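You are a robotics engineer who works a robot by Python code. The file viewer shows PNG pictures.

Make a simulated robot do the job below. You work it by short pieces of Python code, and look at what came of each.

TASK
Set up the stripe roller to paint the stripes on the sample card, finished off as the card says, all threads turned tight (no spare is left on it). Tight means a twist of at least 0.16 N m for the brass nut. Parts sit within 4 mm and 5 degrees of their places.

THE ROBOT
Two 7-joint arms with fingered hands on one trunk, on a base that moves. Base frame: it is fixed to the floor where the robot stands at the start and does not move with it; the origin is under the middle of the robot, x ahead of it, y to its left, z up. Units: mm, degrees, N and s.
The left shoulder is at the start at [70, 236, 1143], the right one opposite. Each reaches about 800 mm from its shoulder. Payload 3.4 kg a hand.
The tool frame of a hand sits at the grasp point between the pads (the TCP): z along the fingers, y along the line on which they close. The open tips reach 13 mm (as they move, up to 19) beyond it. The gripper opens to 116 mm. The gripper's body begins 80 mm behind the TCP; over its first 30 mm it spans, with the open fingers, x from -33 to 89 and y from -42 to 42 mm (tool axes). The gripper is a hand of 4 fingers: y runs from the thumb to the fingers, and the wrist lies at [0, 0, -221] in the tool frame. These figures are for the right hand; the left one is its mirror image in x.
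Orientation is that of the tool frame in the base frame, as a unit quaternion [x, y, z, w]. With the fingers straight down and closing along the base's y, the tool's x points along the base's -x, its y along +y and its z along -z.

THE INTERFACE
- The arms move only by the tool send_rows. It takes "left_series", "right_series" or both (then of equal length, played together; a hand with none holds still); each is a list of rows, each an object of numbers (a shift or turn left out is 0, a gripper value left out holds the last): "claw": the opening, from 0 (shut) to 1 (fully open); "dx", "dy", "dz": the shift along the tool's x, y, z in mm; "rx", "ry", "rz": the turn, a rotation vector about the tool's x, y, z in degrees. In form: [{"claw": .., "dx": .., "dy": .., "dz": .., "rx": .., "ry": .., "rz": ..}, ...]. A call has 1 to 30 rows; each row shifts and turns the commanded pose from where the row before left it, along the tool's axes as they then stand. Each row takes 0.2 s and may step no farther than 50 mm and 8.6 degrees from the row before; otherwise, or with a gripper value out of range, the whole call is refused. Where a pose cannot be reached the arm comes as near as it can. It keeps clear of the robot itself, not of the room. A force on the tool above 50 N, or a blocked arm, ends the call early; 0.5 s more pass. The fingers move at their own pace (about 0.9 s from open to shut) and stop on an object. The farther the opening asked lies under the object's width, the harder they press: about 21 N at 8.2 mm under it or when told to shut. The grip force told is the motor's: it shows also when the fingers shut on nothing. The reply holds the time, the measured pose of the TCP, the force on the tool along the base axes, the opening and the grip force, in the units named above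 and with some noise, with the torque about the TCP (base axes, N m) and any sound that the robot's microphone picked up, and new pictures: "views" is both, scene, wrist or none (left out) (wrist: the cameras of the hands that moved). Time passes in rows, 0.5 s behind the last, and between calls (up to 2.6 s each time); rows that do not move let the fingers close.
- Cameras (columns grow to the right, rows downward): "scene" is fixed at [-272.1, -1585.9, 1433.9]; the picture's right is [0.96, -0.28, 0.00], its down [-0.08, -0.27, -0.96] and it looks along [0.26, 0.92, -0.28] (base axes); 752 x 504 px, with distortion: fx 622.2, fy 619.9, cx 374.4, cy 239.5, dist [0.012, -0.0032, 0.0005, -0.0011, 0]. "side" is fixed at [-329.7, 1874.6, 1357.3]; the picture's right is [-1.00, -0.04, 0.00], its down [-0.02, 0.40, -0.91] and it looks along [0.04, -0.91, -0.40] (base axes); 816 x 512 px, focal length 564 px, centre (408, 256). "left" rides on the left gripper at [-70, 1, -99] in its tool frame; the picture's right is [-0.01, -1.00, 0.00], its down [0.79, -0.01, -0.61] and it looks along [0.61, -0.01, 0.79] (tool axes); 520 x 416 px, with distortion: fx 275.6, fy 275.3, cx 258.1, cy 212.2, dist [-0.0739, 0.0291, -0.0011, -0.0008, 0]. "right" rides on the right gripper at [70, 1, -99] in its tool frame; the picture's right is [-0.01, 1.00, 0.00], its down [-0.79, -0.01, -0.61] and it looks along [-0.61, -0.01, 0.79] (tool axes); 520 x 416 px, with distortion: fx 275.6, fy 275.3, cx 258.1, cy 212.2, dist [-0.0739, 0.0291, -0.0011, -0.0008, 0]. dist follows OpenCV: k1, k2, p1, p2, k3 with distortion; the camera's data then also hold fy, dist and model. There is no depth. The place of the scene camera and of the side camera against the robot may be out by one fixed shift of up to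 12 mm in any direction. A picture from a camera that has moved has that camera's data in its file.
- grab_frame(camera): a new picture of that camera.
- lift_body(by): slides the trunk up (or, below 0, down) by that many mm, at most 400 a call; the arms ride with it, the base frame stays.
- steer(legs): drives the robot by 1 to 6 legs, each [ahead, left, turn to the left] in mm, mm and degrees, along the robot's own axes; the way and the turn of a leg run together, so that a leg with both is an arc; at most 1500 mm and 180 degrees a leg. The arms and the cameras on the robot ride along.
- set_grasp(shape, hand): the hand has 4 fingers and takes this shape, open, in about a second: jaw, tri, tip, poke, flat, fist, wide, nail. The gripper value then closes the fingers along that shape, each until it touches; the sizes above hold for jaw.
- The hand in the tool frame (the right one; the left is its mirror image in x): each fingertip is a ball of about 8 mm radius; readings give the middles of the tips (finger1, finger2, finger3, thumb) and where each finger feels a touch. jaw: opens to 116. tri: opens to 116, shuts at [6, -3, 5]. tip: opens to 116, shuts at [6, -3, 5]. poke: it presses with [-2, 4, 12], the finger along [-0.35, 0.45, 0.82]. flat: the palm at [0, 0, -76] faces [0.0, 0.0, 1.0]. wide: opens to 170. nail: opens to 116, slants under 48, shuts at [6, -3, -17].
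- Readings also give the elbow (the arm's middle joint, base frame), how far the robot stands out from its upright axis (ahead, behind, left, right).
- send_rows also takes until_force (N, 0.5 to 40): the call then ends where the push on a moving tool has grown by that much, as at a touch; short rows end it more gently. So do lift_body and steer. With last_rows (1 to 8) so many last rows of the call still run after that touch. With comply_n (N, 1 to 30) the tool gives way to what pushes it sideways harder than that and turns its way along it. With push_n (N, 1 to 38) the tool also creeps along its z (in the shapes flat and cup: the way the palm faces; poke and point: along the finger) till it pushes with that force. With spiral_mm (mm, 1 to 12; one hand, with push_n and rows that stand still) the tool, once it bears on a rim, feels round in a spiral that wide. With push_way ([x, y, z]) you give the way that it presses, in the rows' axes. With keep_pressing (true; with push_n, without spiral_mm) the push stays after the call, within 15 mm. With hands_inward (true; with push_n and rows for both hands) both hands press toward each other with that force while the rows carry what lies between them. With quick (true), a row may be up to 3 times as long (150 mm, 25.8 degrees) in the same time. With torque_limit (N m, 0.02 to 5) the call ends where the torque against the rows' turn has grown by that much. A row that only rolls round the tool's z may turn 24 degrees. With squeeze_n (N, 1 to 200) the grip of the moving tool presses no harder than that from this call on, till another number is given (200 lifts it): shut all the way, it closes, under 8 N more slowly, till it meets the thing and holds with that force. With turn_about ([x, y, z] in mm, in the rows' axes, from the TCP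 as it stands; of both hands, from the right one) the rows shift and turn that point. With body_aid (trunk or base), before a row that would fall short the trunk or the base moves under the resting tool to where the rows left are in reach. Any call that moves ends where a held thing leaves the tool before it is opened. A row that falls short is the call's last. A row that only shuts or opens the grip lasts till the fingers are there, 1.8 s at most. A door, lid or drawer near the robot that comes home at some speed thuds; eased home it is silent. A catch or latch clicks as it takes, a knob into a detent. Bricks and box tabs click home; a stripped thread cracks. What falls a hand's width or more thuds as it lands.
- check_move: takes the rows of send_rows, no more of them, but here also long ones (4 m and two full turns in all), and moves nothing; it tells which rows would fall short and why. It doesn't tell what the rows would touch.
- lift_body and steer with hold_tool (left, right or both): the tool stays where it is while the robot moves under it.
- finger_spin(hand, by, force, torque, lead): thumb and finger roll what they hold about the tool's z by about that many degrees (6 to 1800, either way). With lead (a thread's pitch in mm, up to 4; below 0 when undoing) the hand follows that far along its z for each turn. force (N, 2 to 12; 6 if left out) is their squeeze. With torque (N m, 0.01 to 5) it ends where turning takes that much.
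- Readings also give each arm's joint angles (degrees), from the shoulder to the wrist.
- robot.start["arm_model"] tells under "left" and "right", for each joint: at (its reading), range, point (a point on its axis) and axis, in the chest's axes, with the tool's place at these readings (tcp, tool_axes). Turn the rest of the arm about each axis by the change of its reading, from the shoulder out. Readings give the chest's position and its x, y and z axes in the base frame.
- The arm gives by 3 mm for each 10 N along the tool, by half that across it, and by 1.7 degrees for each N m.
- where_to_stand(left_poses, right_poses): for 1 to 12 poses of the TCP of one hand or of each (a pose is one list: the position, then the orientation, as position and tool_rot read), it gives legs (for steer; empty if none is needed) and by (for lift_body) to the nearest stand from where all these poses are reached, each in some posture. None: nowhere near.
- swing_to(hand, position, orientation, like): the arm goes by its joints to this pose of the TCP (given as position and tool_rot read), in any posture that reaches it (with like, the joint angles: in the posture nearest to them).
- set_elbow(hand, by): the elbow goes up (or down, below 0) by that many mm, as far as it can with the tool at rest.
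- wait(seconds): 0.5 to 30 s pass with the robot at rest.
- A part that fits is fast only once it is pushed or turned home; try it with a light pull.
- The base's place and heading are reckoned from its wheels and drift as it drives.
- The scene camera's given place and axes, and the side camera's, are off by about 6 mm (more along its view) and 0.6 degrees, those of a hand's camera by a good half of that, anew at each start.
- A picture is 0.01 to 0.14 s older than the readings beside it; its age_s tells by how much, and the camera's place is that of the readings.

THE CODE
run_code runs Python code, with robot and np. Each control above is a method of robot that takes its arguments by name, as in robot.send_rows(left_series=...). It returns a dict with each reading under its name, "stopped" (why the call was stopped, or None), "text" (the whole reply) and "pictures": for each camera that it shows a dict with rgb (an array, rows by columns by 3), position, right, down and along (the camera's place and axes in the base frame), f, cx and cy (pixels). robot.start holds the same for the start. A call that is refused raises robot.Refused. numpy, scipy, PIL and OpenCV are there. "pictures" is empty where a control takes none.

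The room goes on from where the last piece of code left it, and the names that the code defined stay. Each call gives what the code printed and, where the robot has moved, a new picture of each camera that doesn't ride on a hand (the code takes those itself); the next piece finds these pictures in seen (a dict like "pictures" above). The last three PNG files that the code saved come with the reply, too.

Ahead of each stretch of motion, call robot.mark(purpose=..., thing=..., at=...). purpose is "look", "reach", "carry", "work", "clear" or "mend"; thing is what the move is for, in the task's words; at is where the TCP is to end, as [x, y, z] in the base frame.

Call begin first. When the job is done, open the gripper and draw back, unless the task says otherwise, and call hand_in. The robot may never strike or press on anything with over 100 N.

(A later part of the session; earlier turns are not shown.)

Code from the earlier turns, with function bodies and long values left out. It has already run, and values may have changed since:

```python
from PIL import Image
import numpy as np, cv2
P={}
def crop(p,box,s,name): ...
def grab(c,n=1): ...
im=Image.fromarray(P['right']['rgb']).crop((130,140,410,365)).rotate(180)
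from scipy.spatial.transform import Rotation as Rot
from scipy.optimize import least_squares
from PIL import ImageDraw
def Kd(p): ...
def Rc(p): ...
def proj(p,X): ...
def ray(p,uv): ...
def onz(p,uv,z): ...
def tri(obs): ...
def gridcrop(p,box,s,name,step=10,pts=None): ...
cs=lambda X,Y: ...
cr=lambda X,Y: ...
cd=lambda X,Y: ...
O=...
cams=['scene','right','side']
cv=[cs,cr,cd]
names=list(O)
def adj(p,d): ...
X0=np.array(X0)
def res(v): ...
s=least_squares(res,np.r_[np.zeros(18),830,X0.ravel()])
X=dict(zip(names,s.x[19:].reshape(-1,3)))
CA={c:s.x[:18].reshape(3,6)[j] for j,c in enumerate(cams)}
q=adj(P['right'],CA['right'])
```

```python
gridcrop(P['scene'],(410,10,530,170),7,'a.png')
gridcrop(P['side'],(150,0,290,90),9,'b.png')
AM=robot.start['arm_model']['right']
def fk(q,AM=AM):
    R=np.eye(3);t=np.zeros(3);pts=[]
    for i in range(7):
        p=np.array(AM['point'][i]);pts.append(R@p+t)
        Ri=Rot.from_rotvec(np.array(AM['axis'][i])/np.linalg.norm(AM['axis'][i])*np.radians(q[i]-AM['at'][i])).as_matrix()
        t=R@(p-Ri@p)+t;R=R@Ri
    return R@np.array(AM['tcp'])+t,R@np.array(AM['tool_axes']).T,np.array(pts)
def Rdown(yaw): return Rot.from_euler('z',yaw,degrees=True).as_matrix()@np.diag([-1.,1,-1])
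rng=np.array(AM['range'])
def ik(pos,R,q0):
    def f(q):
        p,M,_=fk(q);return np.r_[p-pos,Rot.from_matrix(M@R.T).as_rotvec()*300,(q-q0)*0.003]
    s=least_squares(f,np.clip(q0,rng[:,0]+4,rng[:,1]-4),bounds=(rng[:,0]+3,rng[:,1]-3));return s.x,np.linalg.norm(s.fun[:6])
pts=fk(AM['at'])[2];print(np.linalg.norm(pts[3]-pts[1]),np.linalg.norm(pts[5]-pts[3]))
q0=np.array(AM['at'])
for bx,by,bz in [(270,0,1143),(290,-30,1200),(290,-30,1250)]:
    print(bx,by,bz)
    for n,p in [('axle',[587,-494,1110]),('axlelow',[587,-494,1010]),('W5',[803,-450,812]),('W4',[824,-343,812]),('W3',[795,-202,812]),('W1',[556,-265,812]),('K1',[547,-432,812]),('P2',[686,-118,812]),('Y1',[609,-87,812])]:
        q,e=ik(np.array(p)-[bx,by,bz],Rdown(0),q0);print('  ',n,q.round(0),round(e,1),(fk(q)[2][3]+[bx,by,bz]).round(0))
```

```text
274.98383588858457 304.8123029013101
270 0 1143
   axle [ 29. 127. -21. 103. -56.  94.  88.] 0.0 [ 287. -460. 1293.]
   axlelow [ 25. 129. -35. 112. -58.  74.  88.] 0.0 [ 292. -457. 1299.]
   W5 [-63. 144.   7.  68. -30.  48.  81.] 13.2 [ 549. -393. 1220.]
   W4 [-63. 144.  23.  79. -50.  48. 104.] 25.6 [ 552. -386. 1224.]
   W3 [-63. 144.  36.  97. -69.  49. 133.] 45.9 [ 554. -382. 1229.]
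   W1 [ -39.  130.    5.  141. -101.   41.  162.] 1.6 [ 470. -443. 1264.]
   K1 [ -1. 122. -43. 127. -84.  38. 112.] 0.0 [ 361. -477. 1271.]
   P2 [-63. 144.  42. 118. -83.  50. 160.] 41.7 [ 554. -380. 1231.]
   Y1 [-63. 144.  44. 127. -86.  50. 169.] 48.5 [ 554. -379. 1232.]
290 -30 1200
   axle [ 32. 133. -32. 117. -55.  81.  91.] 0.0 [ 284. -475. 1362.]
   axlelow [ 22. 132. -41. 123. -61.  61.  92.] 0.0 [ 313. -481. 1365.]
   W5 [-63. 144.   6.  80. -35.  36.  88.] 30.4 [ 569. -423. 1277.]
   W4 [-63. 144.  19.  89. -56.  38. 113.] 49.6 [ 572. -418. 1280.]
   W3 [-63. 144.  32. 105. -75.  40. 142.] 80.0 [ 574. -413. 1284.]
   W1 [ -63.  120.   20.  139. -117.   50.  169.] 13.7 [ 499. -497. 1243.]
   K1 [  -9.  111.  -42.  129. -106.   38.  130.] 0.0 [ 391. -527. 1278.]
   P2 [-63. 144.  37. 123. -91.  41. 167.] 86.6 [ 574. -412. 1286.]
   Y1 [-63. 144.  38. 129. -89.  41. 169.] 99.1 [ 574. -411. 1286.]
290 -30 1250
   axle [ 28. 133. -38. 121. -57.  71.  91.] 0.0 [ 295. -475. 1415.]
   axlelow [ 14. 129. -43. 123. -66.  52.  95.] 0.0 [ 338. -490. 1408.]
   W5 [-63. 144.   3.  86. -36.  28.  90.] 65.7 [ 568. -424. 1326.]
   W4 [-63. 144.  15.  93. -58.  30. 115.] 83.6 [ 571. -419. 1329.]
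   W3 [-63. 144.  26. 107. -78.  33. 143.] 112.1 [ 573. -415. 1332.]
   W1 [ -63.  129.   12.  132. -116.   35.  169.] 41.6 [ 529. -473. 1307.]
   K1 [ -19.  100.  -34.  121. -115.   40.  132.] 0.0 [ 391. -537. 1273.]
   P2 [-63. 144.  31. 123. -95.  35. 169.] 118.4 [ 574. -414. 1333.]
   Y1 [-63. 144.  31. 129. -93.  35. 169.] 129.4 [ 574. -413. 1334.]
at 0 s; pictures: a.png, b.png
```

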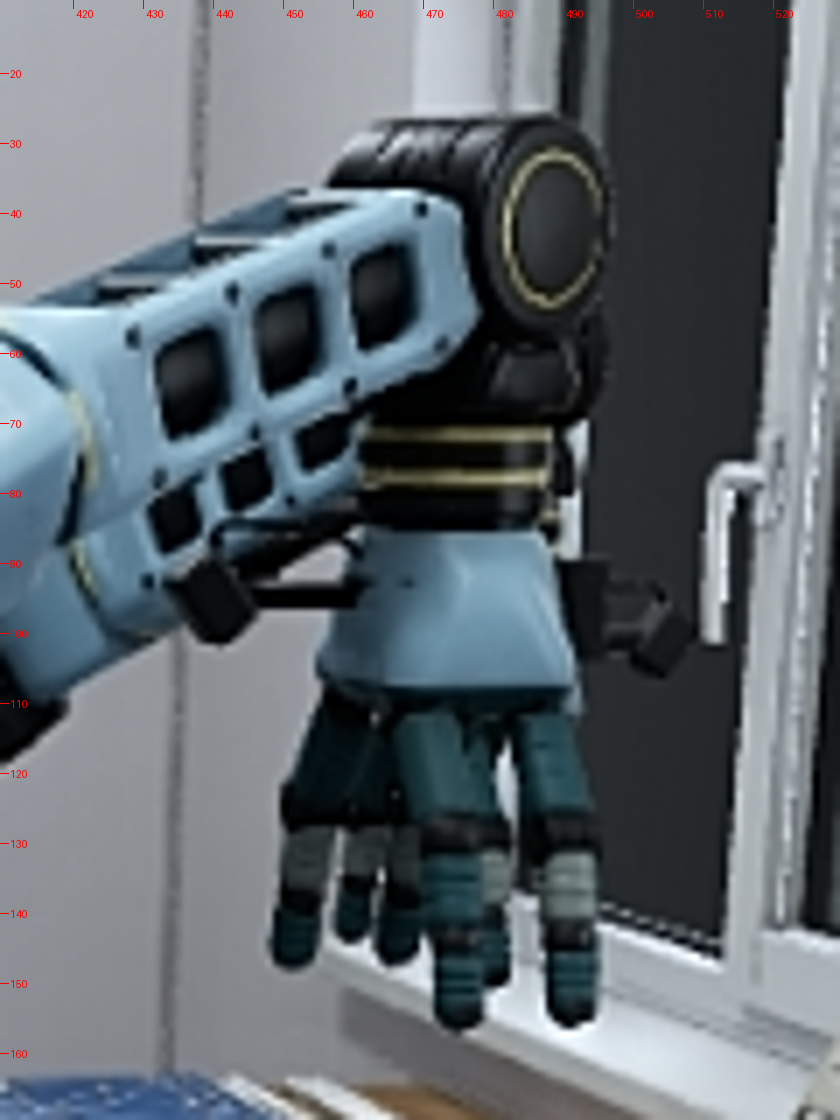

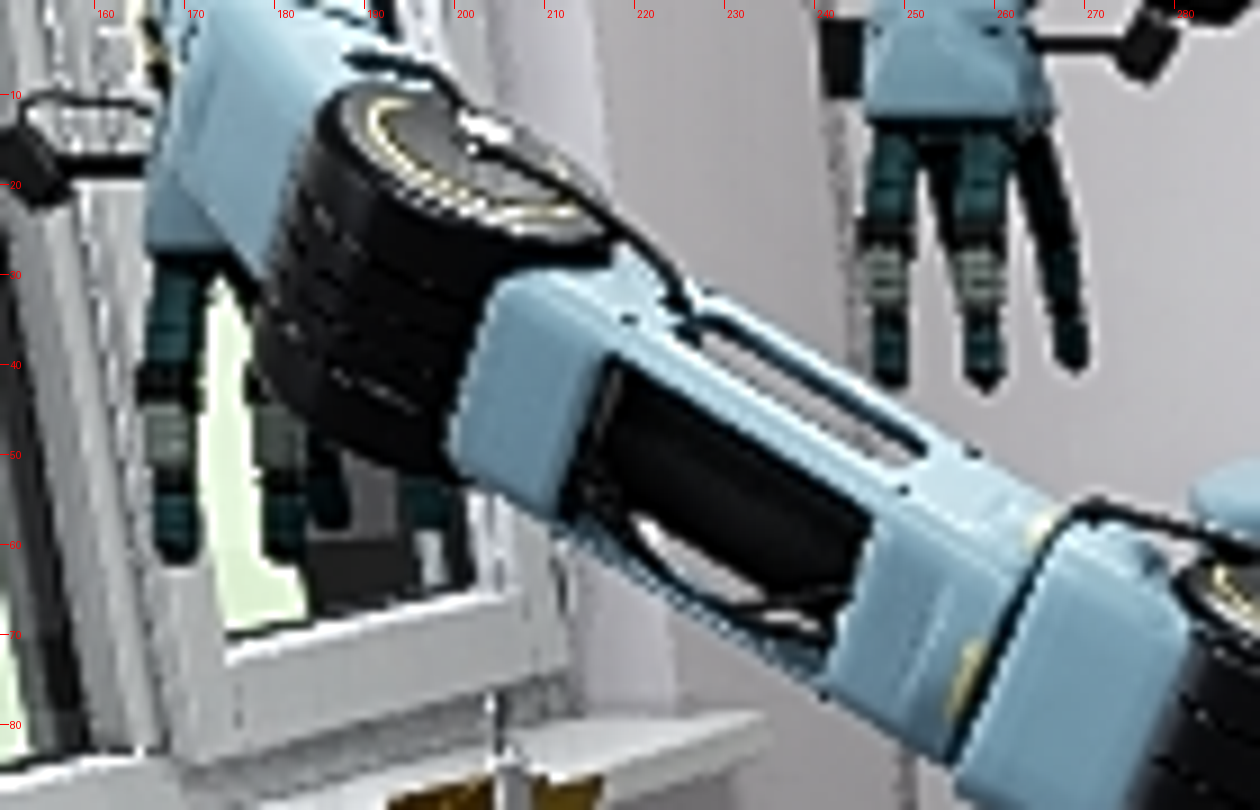

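```python
def wrist_family(pos,R,n=72):
    # analytic-ish sweep of elbow angle through numeric IK from many seeds
    out=[]
    rs=np.random.RandomState(0)
    for k in range(n):
        q0=rs.uniform(rng[:,0],rng[:,1])
        q,e=ik(pos,R,q0)
        if e<1: out.append(q)
    return np.array(out)
def ikm(pos,R,q0):
    mid=rng.mean(1);half=(rng[:,1]-rng[:,0])/2
    def f(q):
        p,M,_=fk(q);return np.r_[p-pos,Rot.from_matrix(M@R.T).as_rotvec()*300,((q-mid)/half)**4*1.0]
    s=least_squares(f,np.clip(q0,rng[:,0]+4,rng[:,1]-4),bounds=(rng[:,0]+1,rng[:,1]-1));return s.x,np.linalg.norm(s.fun[:6])
T=[('axle',[587,-494,1110]),('axlelow',[587,-494,1010]),('W5',[803,-450,812]),('W4',[824,-343,812]),('W3',[795,-202,812]),('W1',[556,-265,812]),('K1',[547,-432,812]),('P2',[686,-118,812]),('P1',[595,-190,812]),('Y1',[609,-87,812])]
for q0,stands in [(np.array(AM['at']),[(250,0,1050),(250,60,1020)]),(np.array([110,50,-60,90,-60,80,90]),[(250,0,1143),(260,0,1200)]),(np.array([110,50,60,90,60,80,0]),[(250,0,1143),(260,0,1200)])]:
  for bx,by,bz in stands:
    print(bx,by,bz)
    for n,p in T:
        q,e=ikm(np.array(p)-[bx,by,bz],Rdown(0),q0);print('  ',n,q.round(0),round(e,1),(fk(q)[2][3]+[bx,by,bz]).round(0))
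qd=lambda yaw:list(Rot.from_matrix(Rdown(yaw)).as_quat())
print(robot.where_to_stand(right_poses=[p+qd(0) for n,p in T])['text'])
```

```text
250 0 1050
   axle [ 13. 132.  -3.  84. -49. 105.  83.] 0.0 [ 303. -438. 1236.]
   axlelow [ 22. 126. -17. 100. -56.  93.  88.] 0.0 [ 285. -462. 1202.]
   W5 [-62. 137.  28.  59. -48.  69.  86.] 0.0 [ 515. -410. 1126.]
   W4 [-65. 144.  38.  65. -54.  69. 102.] 0.0 [ 537. -381. 1128.]
   W3 [-65. 146.  50.  85. -66.  67. 129.] 12.5 [ 542. -369. 1136.]
   W1 [-17. 116.   8. 143. -82.  64. 146.] 0.0 [ 380. -478. 1162.]
   K1 [ 40. 116. -54. 129. -81.  69. 107.] 0.0 [ 267. -490. 1138.]
   P2 [-65. 146.  58. 108. -74.  68. 155.] 1.6 [ 542. -367. 1139.]
   P1 [-43. 132.  37. 134. -76.  60. 158.] 0.0 [ 468. -425. 1180.]
   Y1 [-65. 146.  62. 123. -78.  68. 171.] 3.5 [ 542. -366. 1141.]
250 60 1020
   axle [  3. 135.  -4.  64. -48. 109.  68.] 0.0 [ 335. -369. 1214.]
   axlelow [ 15. 128. -16.  84. -54.  96.  75.] 0.0 [ 302. -396. 1183.]
   W5 [-65. 138.  25.  43. -41.  76.  74.] 0.0 [ 521. -347. 1087.]
   W4 [-63. 141.  36.  57. -52.  74.  93.] 0.0 [ 527. -334. 1101.]
   W3 [-60. 143.  46.  80. -61.  71. 119.] 0.0 [ 528. -323. 1118.]
   W1 [ 14. 115. -19. 139. -76.  69. 129.] 0.0 [ 317. -426. 1133.]
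   K1 [ 44. 119. -56. 119. -75.  74.  94.] 0.0 [ 252. -426. 1112.]
   P2 [-52. 139.  47. 112. -67.  67. 145.] 0.0 [ 504. -336. 1143.]
   P1 [-25. 122.  22. 134. -72.  66. 144.] 0.0 [ 407. -400. 1150.]
   Y1 [-47. 139.  48. 128. -70.  64. 160.] 0.0 [ 491. -339. 1157.]
250 0 1143
   axle [ 22. 126. -16.  99. -56.  93.  88.] 0.0 [ 286. -460. 1297.]
   axlelow [ 27. 120. -31. 109. -65.  81.  92.] 0.0 [ 284. -479. 1265.]
   W5 [ 77.  51. -90.  53. -91.  77.  92.] 0.0 [ 506. -430. 1100.]
   W4 [ 79.  43. -92.  60. -92.  77. 107.] 0.0 [ 532. -401. 1100.]
   W3 [ 80.  36. -95.  76. -95.  78. 131.] 0.0 [ 552. -373. 1100.]
   W1 [  38.   80.  -62.  137. -113.   80.  147.] 0.0 [ 372. -500. 1096.]
   K1 [ 22. 109. -55. 124. -92.  55. 113.] 0.0 [ 309. -501. 1210.]
   P2 [  73.   38.  -89.  104. -106.   84.  156.] 0.0 [ 539. -382. 1075.]
   P1 [  56.   60.  -77.  129. -113.   87.  157.] 0.0 [ 454. -459. 1060.]
   Y1 [  58.   37.  -79.  119. -116.   94.  168.] 0.0 [ 520. -379. 1026.]
260 0 1200
   axle [ 29. 123. -27. 107. -61.  87.  90.] 0.0 [ 283. -471. 1333.]
   axlelow [ 31. 117. -42. 113. -71.  75.  94.] 0.0 [ 291. -487. 1303.]
   W5 [ 69.  49. -86.  50. -93.  72.  90.] 0.0 [ 515. -423. 1130.]
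   W4 [ 71.  42. -89.  57. -96.  72. 106.] 0.0 [ 539. -395. 1128.]
   W3 [  71.   35.  -91.   73. -102.   74.  130.] 0.0 [ 555. -368. 1122.]
   W1 [   8.   72.  -41.  133. -126.   80.  144.] 0.0 [ 363. -490. 1104.]
   K1 [  14.  102.  -55.  120. -101.   48.  117.] 0.0 [ 335. -507. 1239.]
   P2 [  57.   37.  -81.  101. -117.   84.  154.] 0.0 [ 529. -376. 1077.]
   P1 [  35.   57.  -66.  125. -126.   87.  153.] 0.0 [ 437. -449. 1067.]
   Y1 [  43.   35.  -73.  115. -129.   94.  162.] 0.0 [ 496. -370. 1031.]
250 0 1143
   axle [140. -12. 105.  99.  42.  83.  13.] 0.0 [ 498. -203. 1349.]
   axlelow [135. -10. 114. 109.  48.  67.  10.] 0.0 [ 518. -214. 1331.]
   W5 [ 83.  -4. 102.  53.  88.  76.  40.] 0.0 [ 590. -244. 1105.]
   W4 [ 94. -15. 121.  60.  70.  66.  51.] 0.0 [ 588. -186. 1147.]
   W3 [105. -22. 146.  64.  50.  58.  68.] 29.4 [ 575. -147. 1186.]
   W1 [123. -22. 146. 133.  91.  47.  -6.] 62.1 [ 547. -147. 1267.]
   K1 [118.  -7. 134. 124.  85.  43. -14.] 0.0 [ 569. -223. 1254.]
   P2 [ 98. -22. 146.  55.  50.  70.  73.] 137.4 [ 578. -147. 1157.]
   P1 [120. -22. 146. 121.  83.  54.   9.] 121.3 [ 555. -147. 1251.]
   Y1 [108. -22. 146.  92.  71.  65.  36.] 198.6 [ 572. -147. 1202.]
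260 0 1200
   axle [139. -12. 110. 107.  45.  73.  10.] 0.0 [ 515. -206. 1400.]
   axlelow [130.  -7. 117. 113.  56.  60.   4.] 0.0 [ 546. -225. 1368.]
   W5 [75. -3. 99. 50. 96. 73. 41.] 0.0 [ 592. -250. 1125.]
   W4 [ 85. -15. 118.  57.  77.  63.  50.] 0.0 [ 597. -189. 1165.]
   W3 [ 98. -22. 146.  63.  53.  52.  67.] 25.3 [ 588. -147. 1212.]
   W1 [109. -22. 146. 128. 105.  48. -13.] 62.0 [ 581. -147. 1264.]
   K1 [104.  -7. 135. 120. 100.  47. -21.] 0.0 [ 598. -219. 1246.]
   P2 [ 89. -22. 146.  52.  51.  63.  74.] 130.5 [ 587. -147. 1174.]
   P1 [107. -22. 146. 114.  93.  52.   5.] 118.8 [ 583. -147. 1254.]
   Y1 [ 94. -22. 146.  76.  70.  61.  47.] 191.4 [ 588. -147. 1194.]
legs: [[375.0, 0.0, 0.0]]
by: 100.0
at 0 s; pictures: scene, side
```

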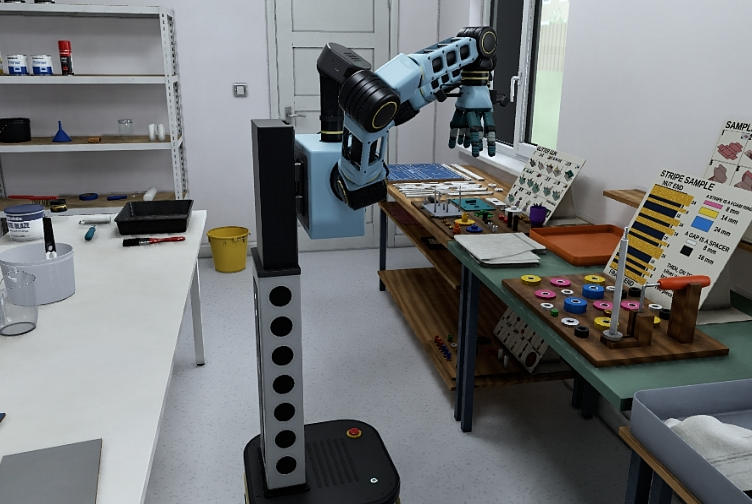

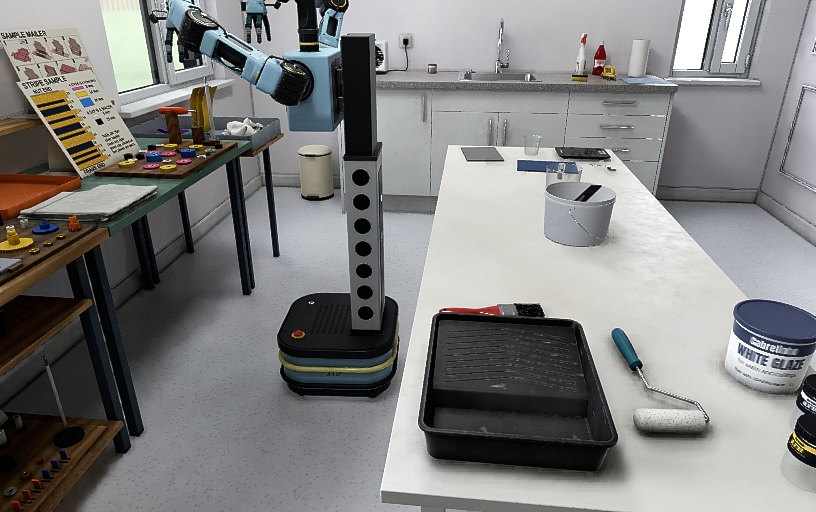

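```python
q=adj(P['right'],CA['right'])
print('feet',onz(q,[(175,100),(190,100),(92,96),(400,116),(418,118)],0).round(0))
print('table edge',onz(q,[(130,151),(390,169),(510,175)],786).round(0))
print('base',onz(P['left'],[(258,96),(205,130),(312,130),(258,104)],150).round(0), onz(P['left'],[(258,104),(205,130),(312,130)],300).round(0))
AL=robot.start['arm_model']['left']
def ikm(pos,R,q0,A=AL,w=1.0):
    mid=rng.mean(1);half=(rng[:,1]-rng[:,0])/2
    def f(q):
        p,M,_=fk(q,A);return np.r_[p-pos,Rot.from_matrix(M@R.T).as_rotvec()*300,((q-mid)/half)**3*w]
    s=least_squares(f,np.clip(q0,rng[:,0]+4,rng[:,1]-4),bounds=(rng[:,0]+1,rng[:,1]-1));return s.x,np.linalg.norm(s.fun[:6])
Rz=lambda a:Rot.from_euler('z',a,degrees=True).as_matrix()
for bx,by,h,bz in [(200,-350,-30,1200),(200,-380,-20,1200),(170,-350,-35,1170)]:
    print(bx,by,h,bz,'shoulder',(Rz(h)@[70,236,0]+[bx,by,bz]).round(0))
    for n,p in T:
        q,e=ikm(Rz(-h)@(np.array(p)-[bx,by,bz]),Rdown(45-h),np.array([90,40,-80,80,-80,90,0]));print('  ',n,q.round(0),round(e,1),(Rz(h)@fk(q,AL)[2][3]+[bx,by,bz]).round(0))
Image.fromarray(P['right']['rgb']).resize((1560,1248),Image.LANCZOS).save('a.png')
```

```text
feet [[  572.  -706.     0.]
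 [  574.  -635.     0.]
 [  544. -1097.     0.]
 [  651.   380.     0.]
 [  660.   474.     0.]]
table edge [[ 475. -592.  786.]
 [ 524.  -16.  786.]
 [ 539.  280.  786.]]
base [[ 236.   -3.  150.]
 [  94.  223.  150.]
 [  98. -236.  150.]
 [ 204.   -3.  150.]] [[ 246.   -3.  300.]
 [ 150.  194.  300.]
 [ 154. -205.  300.]]
200 -350 -30 1200 shoulder [ 379. -181. 1200.]
   axle [ 121.   30. -101.  104.  -63.   89.   56.] 0.0 [ 622. -191. 1325.]
   axlelow [ 107.   31. -102.  110.  -77.   82.   61.] 0.0 [ 643. -197. 1267.]
   W5 [ 73.  28. -93.  58. -97.  73.  17.] 0.0 [ 640. -209. 1126.]
   W4 [ 70.  46. -90.  71. -98.  72.  10.] 0.0 [ 637. -122. 1130.]
   W3 [  56.   72.  -78.   90. -100.   70.    3.] 0.0 [ 586.   -9. 1143.]
   W1 [  36.   78.  -75.  139. -127.   73.   49.] 0.0 [ 555.   22. 1137.]
   K1 [  71.   39. -102.  118. -115.   76.   68.] 0.0 [ 639. -154. 1118.]
   P2 [  6. 101. -46. 116. -98.  50.   9.] 0.0 [ 528.   50. 1233.]
   P1 [   6.   96.  -48.  135. -118.   57.   36.] 0.0 [ 530.   50. 1210.]
   Y1 [  14.  113.  -67.  129. -107.   37.   16.] 0.0 [ 500.   54. 1281.]
200 -380 -20 1200 shoulder [ 346. -182. 1200.]
   axle [ 121.   21. -100.   99.  -61.   87.   50.] 0.0 [ 586. -189. 1332.]
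   axlelow [ 107.   22. -102.  105.  -76.   81.   55.] 0.0 [ 610. -193. 1272.]
   W5 [ 73.  13. -93.  43. -96.  74.   7.] 0.0 [ 602. -239. 1121.]
   W4 [ 73.  32. -92.  58. -97.  73.   3.] 0.0 [ 608. -149. 1126.]
   W3 [  66.   58.  -86.   80. -100.   72.   -2.] 0.0 [ 565.  -29. 1134.]
   W1 [  49.   71.  -85.  133. -124.   76.   41.] 0.0 [ 514.   23. 1125.]
   K1 [  73.   32. -104.  114. -113.   75.   62.] 0.0 [ 606. -146. 1121.]
   P2 [  35.   84.  -62.  108. -104.   66.    1.] 0.0 [ 475.   59. 1164.]
   P1 [  30.   84.  -64.  129. -117.   68.   24.] 0.0 [ 473.   60. 1159.]
   Y1 [   7.  103.  -49.  123. -104.   48.    7.] 0.0 [ 451.   70. 1241.]
170 -350 -35 1170 shoulder [ 363. -197. 1170.]
   axle [ 125.   37. -102.  102.  -61.   94.   53.] 0.0 [ 604. -191. 1299.]
   axlelow [ 111.   40. -102.  110.  -75.   86.   58.] 0.0 [ 626. -192. 1244.]
   W5 [ 76.  36. -93.  60. -94.  75.  15.] 0.0 [ 630. -212. 1112.]
   W4 [ 73.  54. -89.  71. -96.  75.   7.] 0.0 [ 623. -129. 1116.]
   W3 [ 55.  79. -73.  88. -96.  72.  -0.] 0.0 [ 570.  -20. 1130.]
   W1 [  16.   90.  -51.  141. -118.   70.   47.] 0.0 [ 538.   16. 1151.]
   K1 [  73.   50.  -99.  122. -111.   78.   65.] 0.0 [ 625. -147. 1107.]
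   P2 [ 16. 109. -57. 115. -88.  47.   2.] 0.0 [ 512.   26. 1238.]
   P1 [  14.  108.  -55.  136. -108.   50.   31.] 0.0 [ 515.   24. 1236.]
   Y1 [ 24. 121. -75. 129. -95.  37.   5.] 0.0 [ 472.   33. 1278.]
at 0 s; pictures: a.png
```

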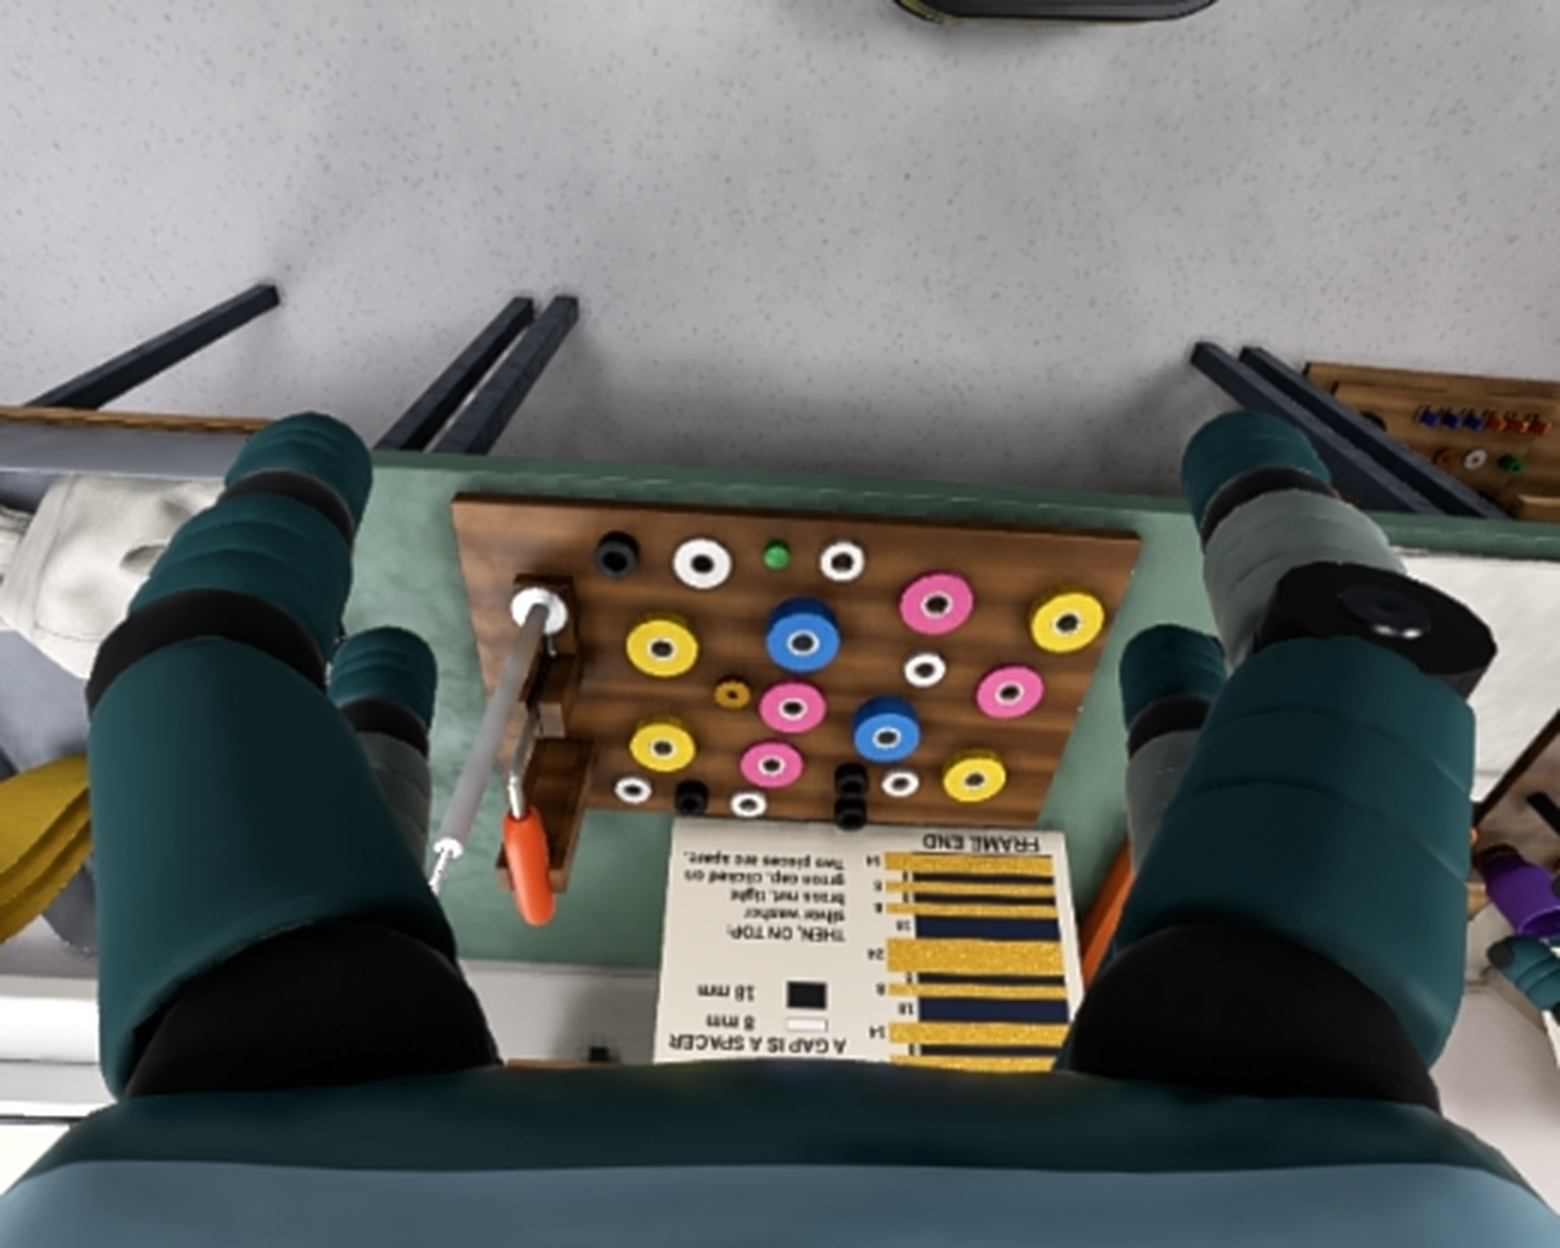

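```python
def st(r,h='left'):
    print('t',r['clock'],'stop',r['stopped'],'pos',np.round(r[h+'_position'],1),'rpy',(Rot.from_quat(r[h+'_tool_rot'])*Rot.from_matrix(Rdown(0)).inv()).as_euler('xyz',degrees=True).round(1),'F',r[h+'_wrist_force'],'T',r[h+'_ft_torque'],'open',r[h+'_opening'],'grip',r[h+'_grasp_force'])
robot.mark(purpose='reach',thing='yellow foam ring',at=[686,-520,1197])
r=robot.steer(legs=[[272,-419,-10]])
print(r['text'])
L0=grab('left',4)
Image.fromarray(L0['rgb']).resize((1560,1248),Image.LANCZOS).save('a.png')
```

```text
clock: 3.4
left_position: [692.8, -525.3, 1196.8]
left_tool_rot: [0.088, 0.996, 0.002, 0.0]
left_wrist_force: [-0.2, -0.3, -0.5]
left_ft_torque: [-0.01, -0.03, 0.02]
left_opening: 115.5
left_grasp_force: 0.0
left_shape: jaw
left_fingertips: [[-19.2, 65.5, 5.3], [19.7, 65.5, 4.9], [19.1, -66.1, 5.0], [-19.2, -65.4, 4.9]]
left_joint angles: [118.9, 4.2, -78.5, 59.5, -70.1, 115.3, -27.3]
left_elbow: [585.2, -275.4, 1281.1]
right_position: [484.4, -809.3, 1234.8]
right_tool_rot: [0.087, 0.996, 0.002, -0.002]
right_wrist_force: [0.2, 0.1, 0.2]
right_ft_torque: [-0.04, -0.02, -0.01]
right_opening: 115.6
right_grasp_force: 0.1
right_shape: jaw
right_fingertips: [[19.2, 67.0, 4.5], [-18.9, 66.0, 4.4], [-19.0, -66.8, 4.9], [18.6, -66.4, 4.9]]
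right_joint angles: [17.3, 136.0, 18.5, 105.2, -33.9, 107.2, 115.0]
right_elbow: [200.0, -865.8, 1346.7]
trunk travel left (down, up): [-650.0, 290.0]
robot x, y, heading: [243.4, -444.7, -10.0]
stands out: [554.0, 263.0, 297.0, 498.0]
chest position: [243.7, -445.9, 1143.3]
chest axes: [[0.9847, -0.1742, -0.0025], [0.1742, 0.9847, 0.0021], [0.0021, -0.0025, 1.0]]
at 3 s; pictures: scene, side, a.png
```

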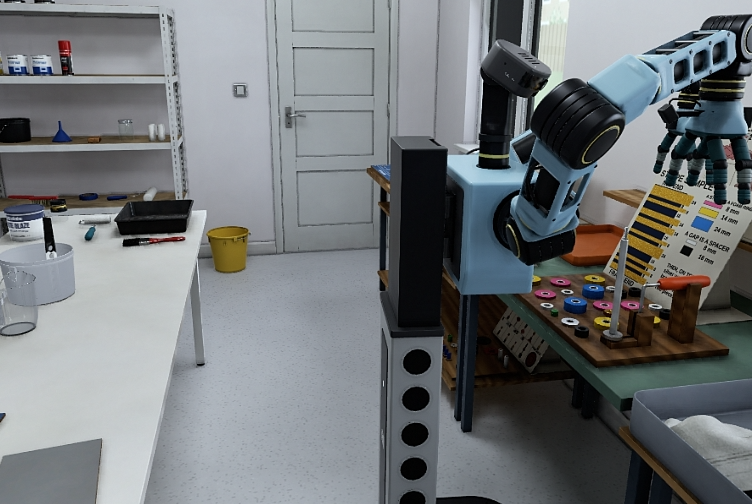

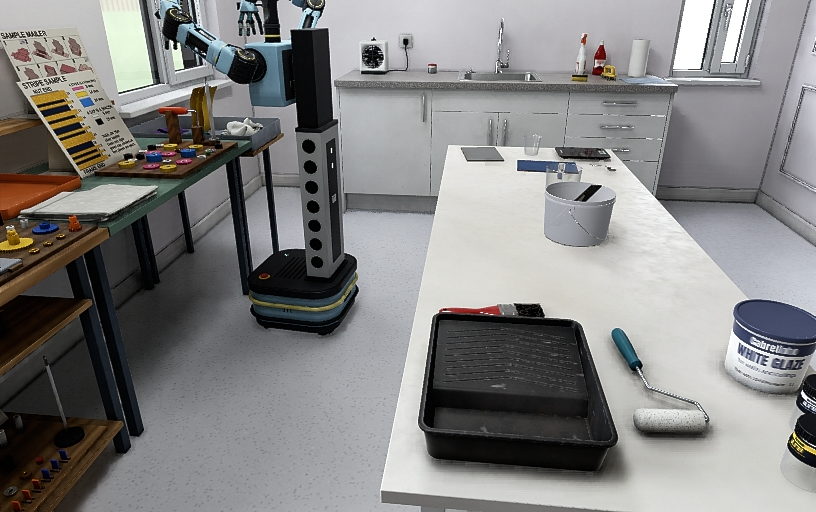

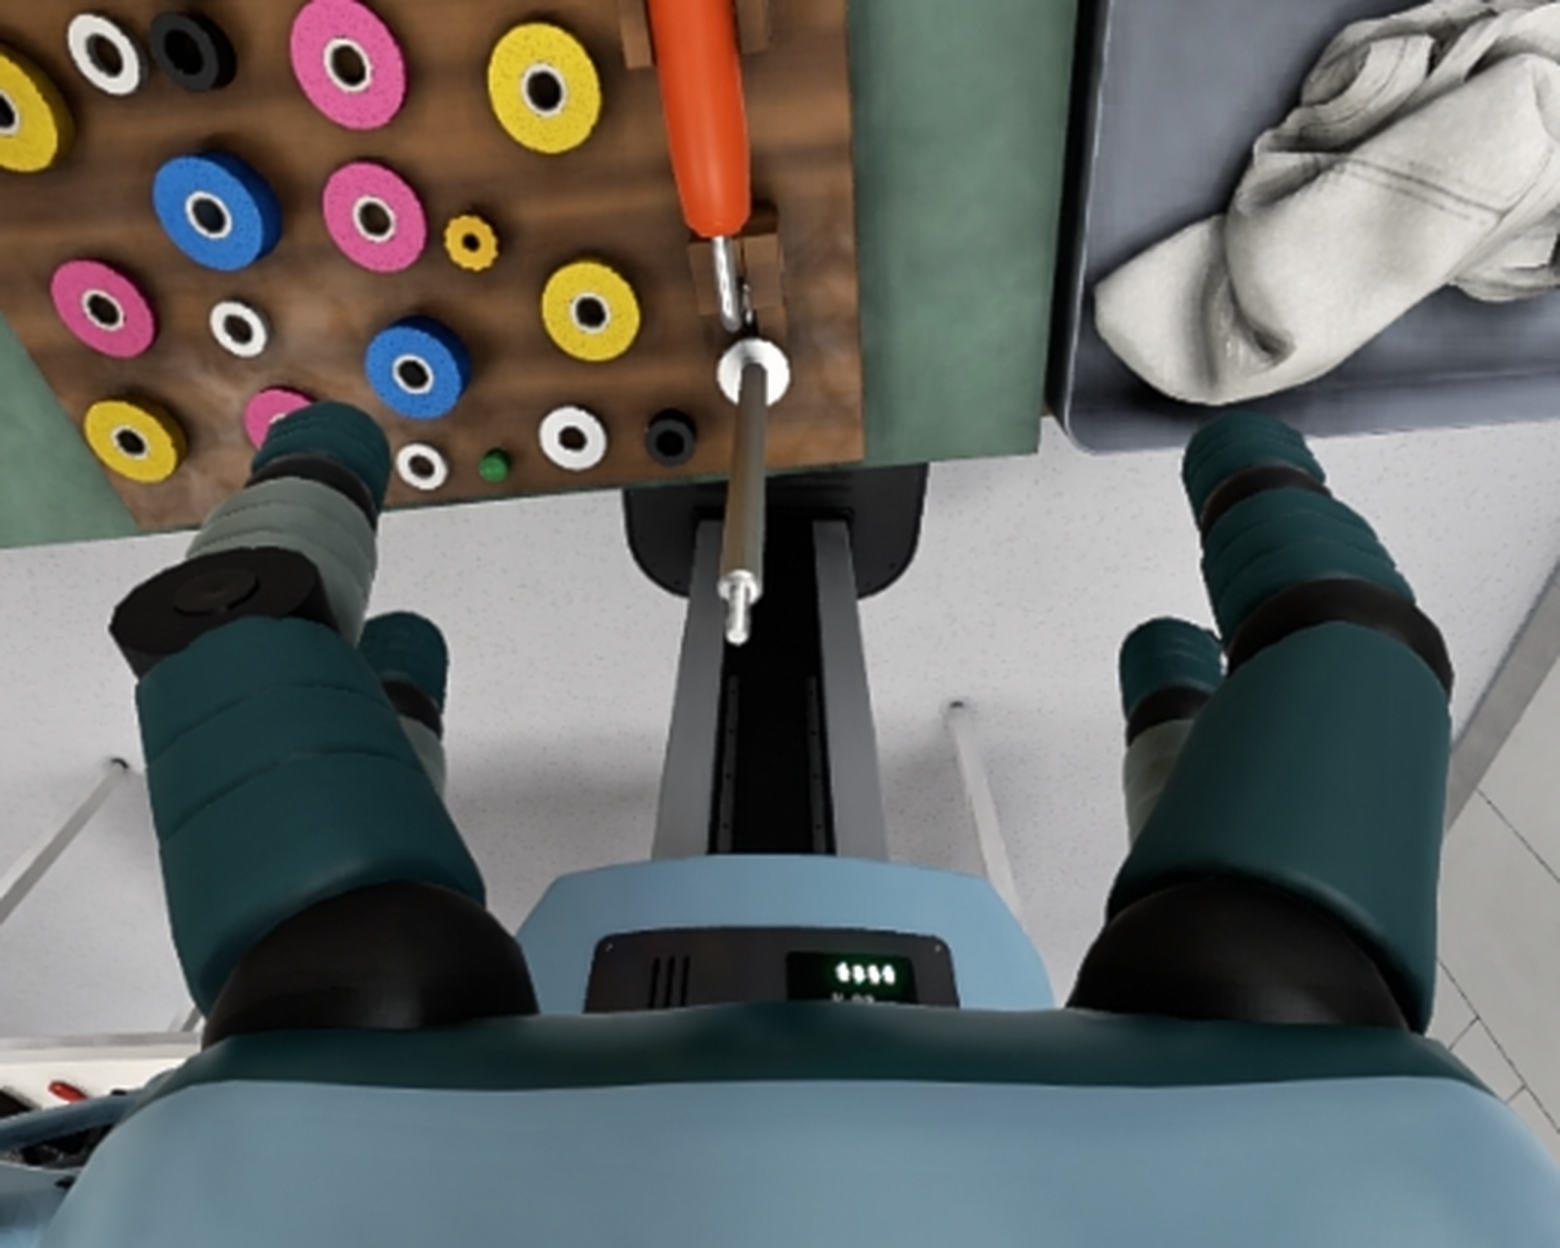

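```python
robot.mark(purpose='reach',thing='yellow foam ring',at=[693,-525,1197])
r=robot.set_grasp(shape='nail',hand='left')
print(r['text'])
L1=grab('left',4)
gridcrop(L1,(0,0,520,416),3,'a.png',step=20,pts=proj(L1,[X[n] for n in names]))
S=grab('scene',3);gridcrop(S,(630,60,752,220),6,'b.png')
S=grab('side',3);gridcrop(S,(140,0,230,80),10,'c.png')
```

```text
clock: 4.3
left_position: [691.3, -524.3, 1198.0]
left_tool_rot: [0.088, 0.996, 0.001, 0.0]
left_wrist_force: [0.2, -0.1, -0.1]
left_ft_torque: [0.0, 0.03, 0.01]
left_opening: 115.5
left_grasp_force: 0.0
left_shape: nail
left_fingertips: [[-19.2, 65.5, 5.3], [19.7, 65.5, 4.9], [19.1, -66.1, 5.0], [-19.2, -65.4, 4.9]]
left_joint angles: [118.9, 4.3, -78.5, 59.6, -70.0, 115.2, -27.2]
left_elbow: [583.0, -273.5, 1283.7]
right_position: [482.9, -807.4, 1235.6]
right_tool_rot: [0.087, 0.996, 0.001, -0.001]
right_wrist_force: [-0.6, -0.1, 0.0]
right_ft_torque: [-0.02, -0.02, 0.0]
right_opening: 115.6
right_grasp_force: 0.0
right_shape: jaw
right_fingertips: [[19.2, 67.0, 4.5], [-18.9, 66.0, 4.4], [-19.0, -66.8, 4.9], [18.6, -66.4, 4.9]]
right_joint angles: [17.3, 136.0, 18.6, 105.2, -33.9, 107.2, 115.0]
right_elbow: [200.0, -865.8, 1346.7]
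trunk travel left (down, up): [-650.0, 290.0]
robot x, y, heading: [243.5, -444.7, -10.0]
stands out: [553.0, 263.0, 298.0, 497.0]
chest position: [243.2, -446.9, 1143.3]
chest axes: [[0.9847, -0.1742, -0.002], [0.1742, 0.9847, 0.001], [0.0018, -0.0014, 1.0]]
at 4 s; pictures: scene, side, a.png, b.png, c.png
```

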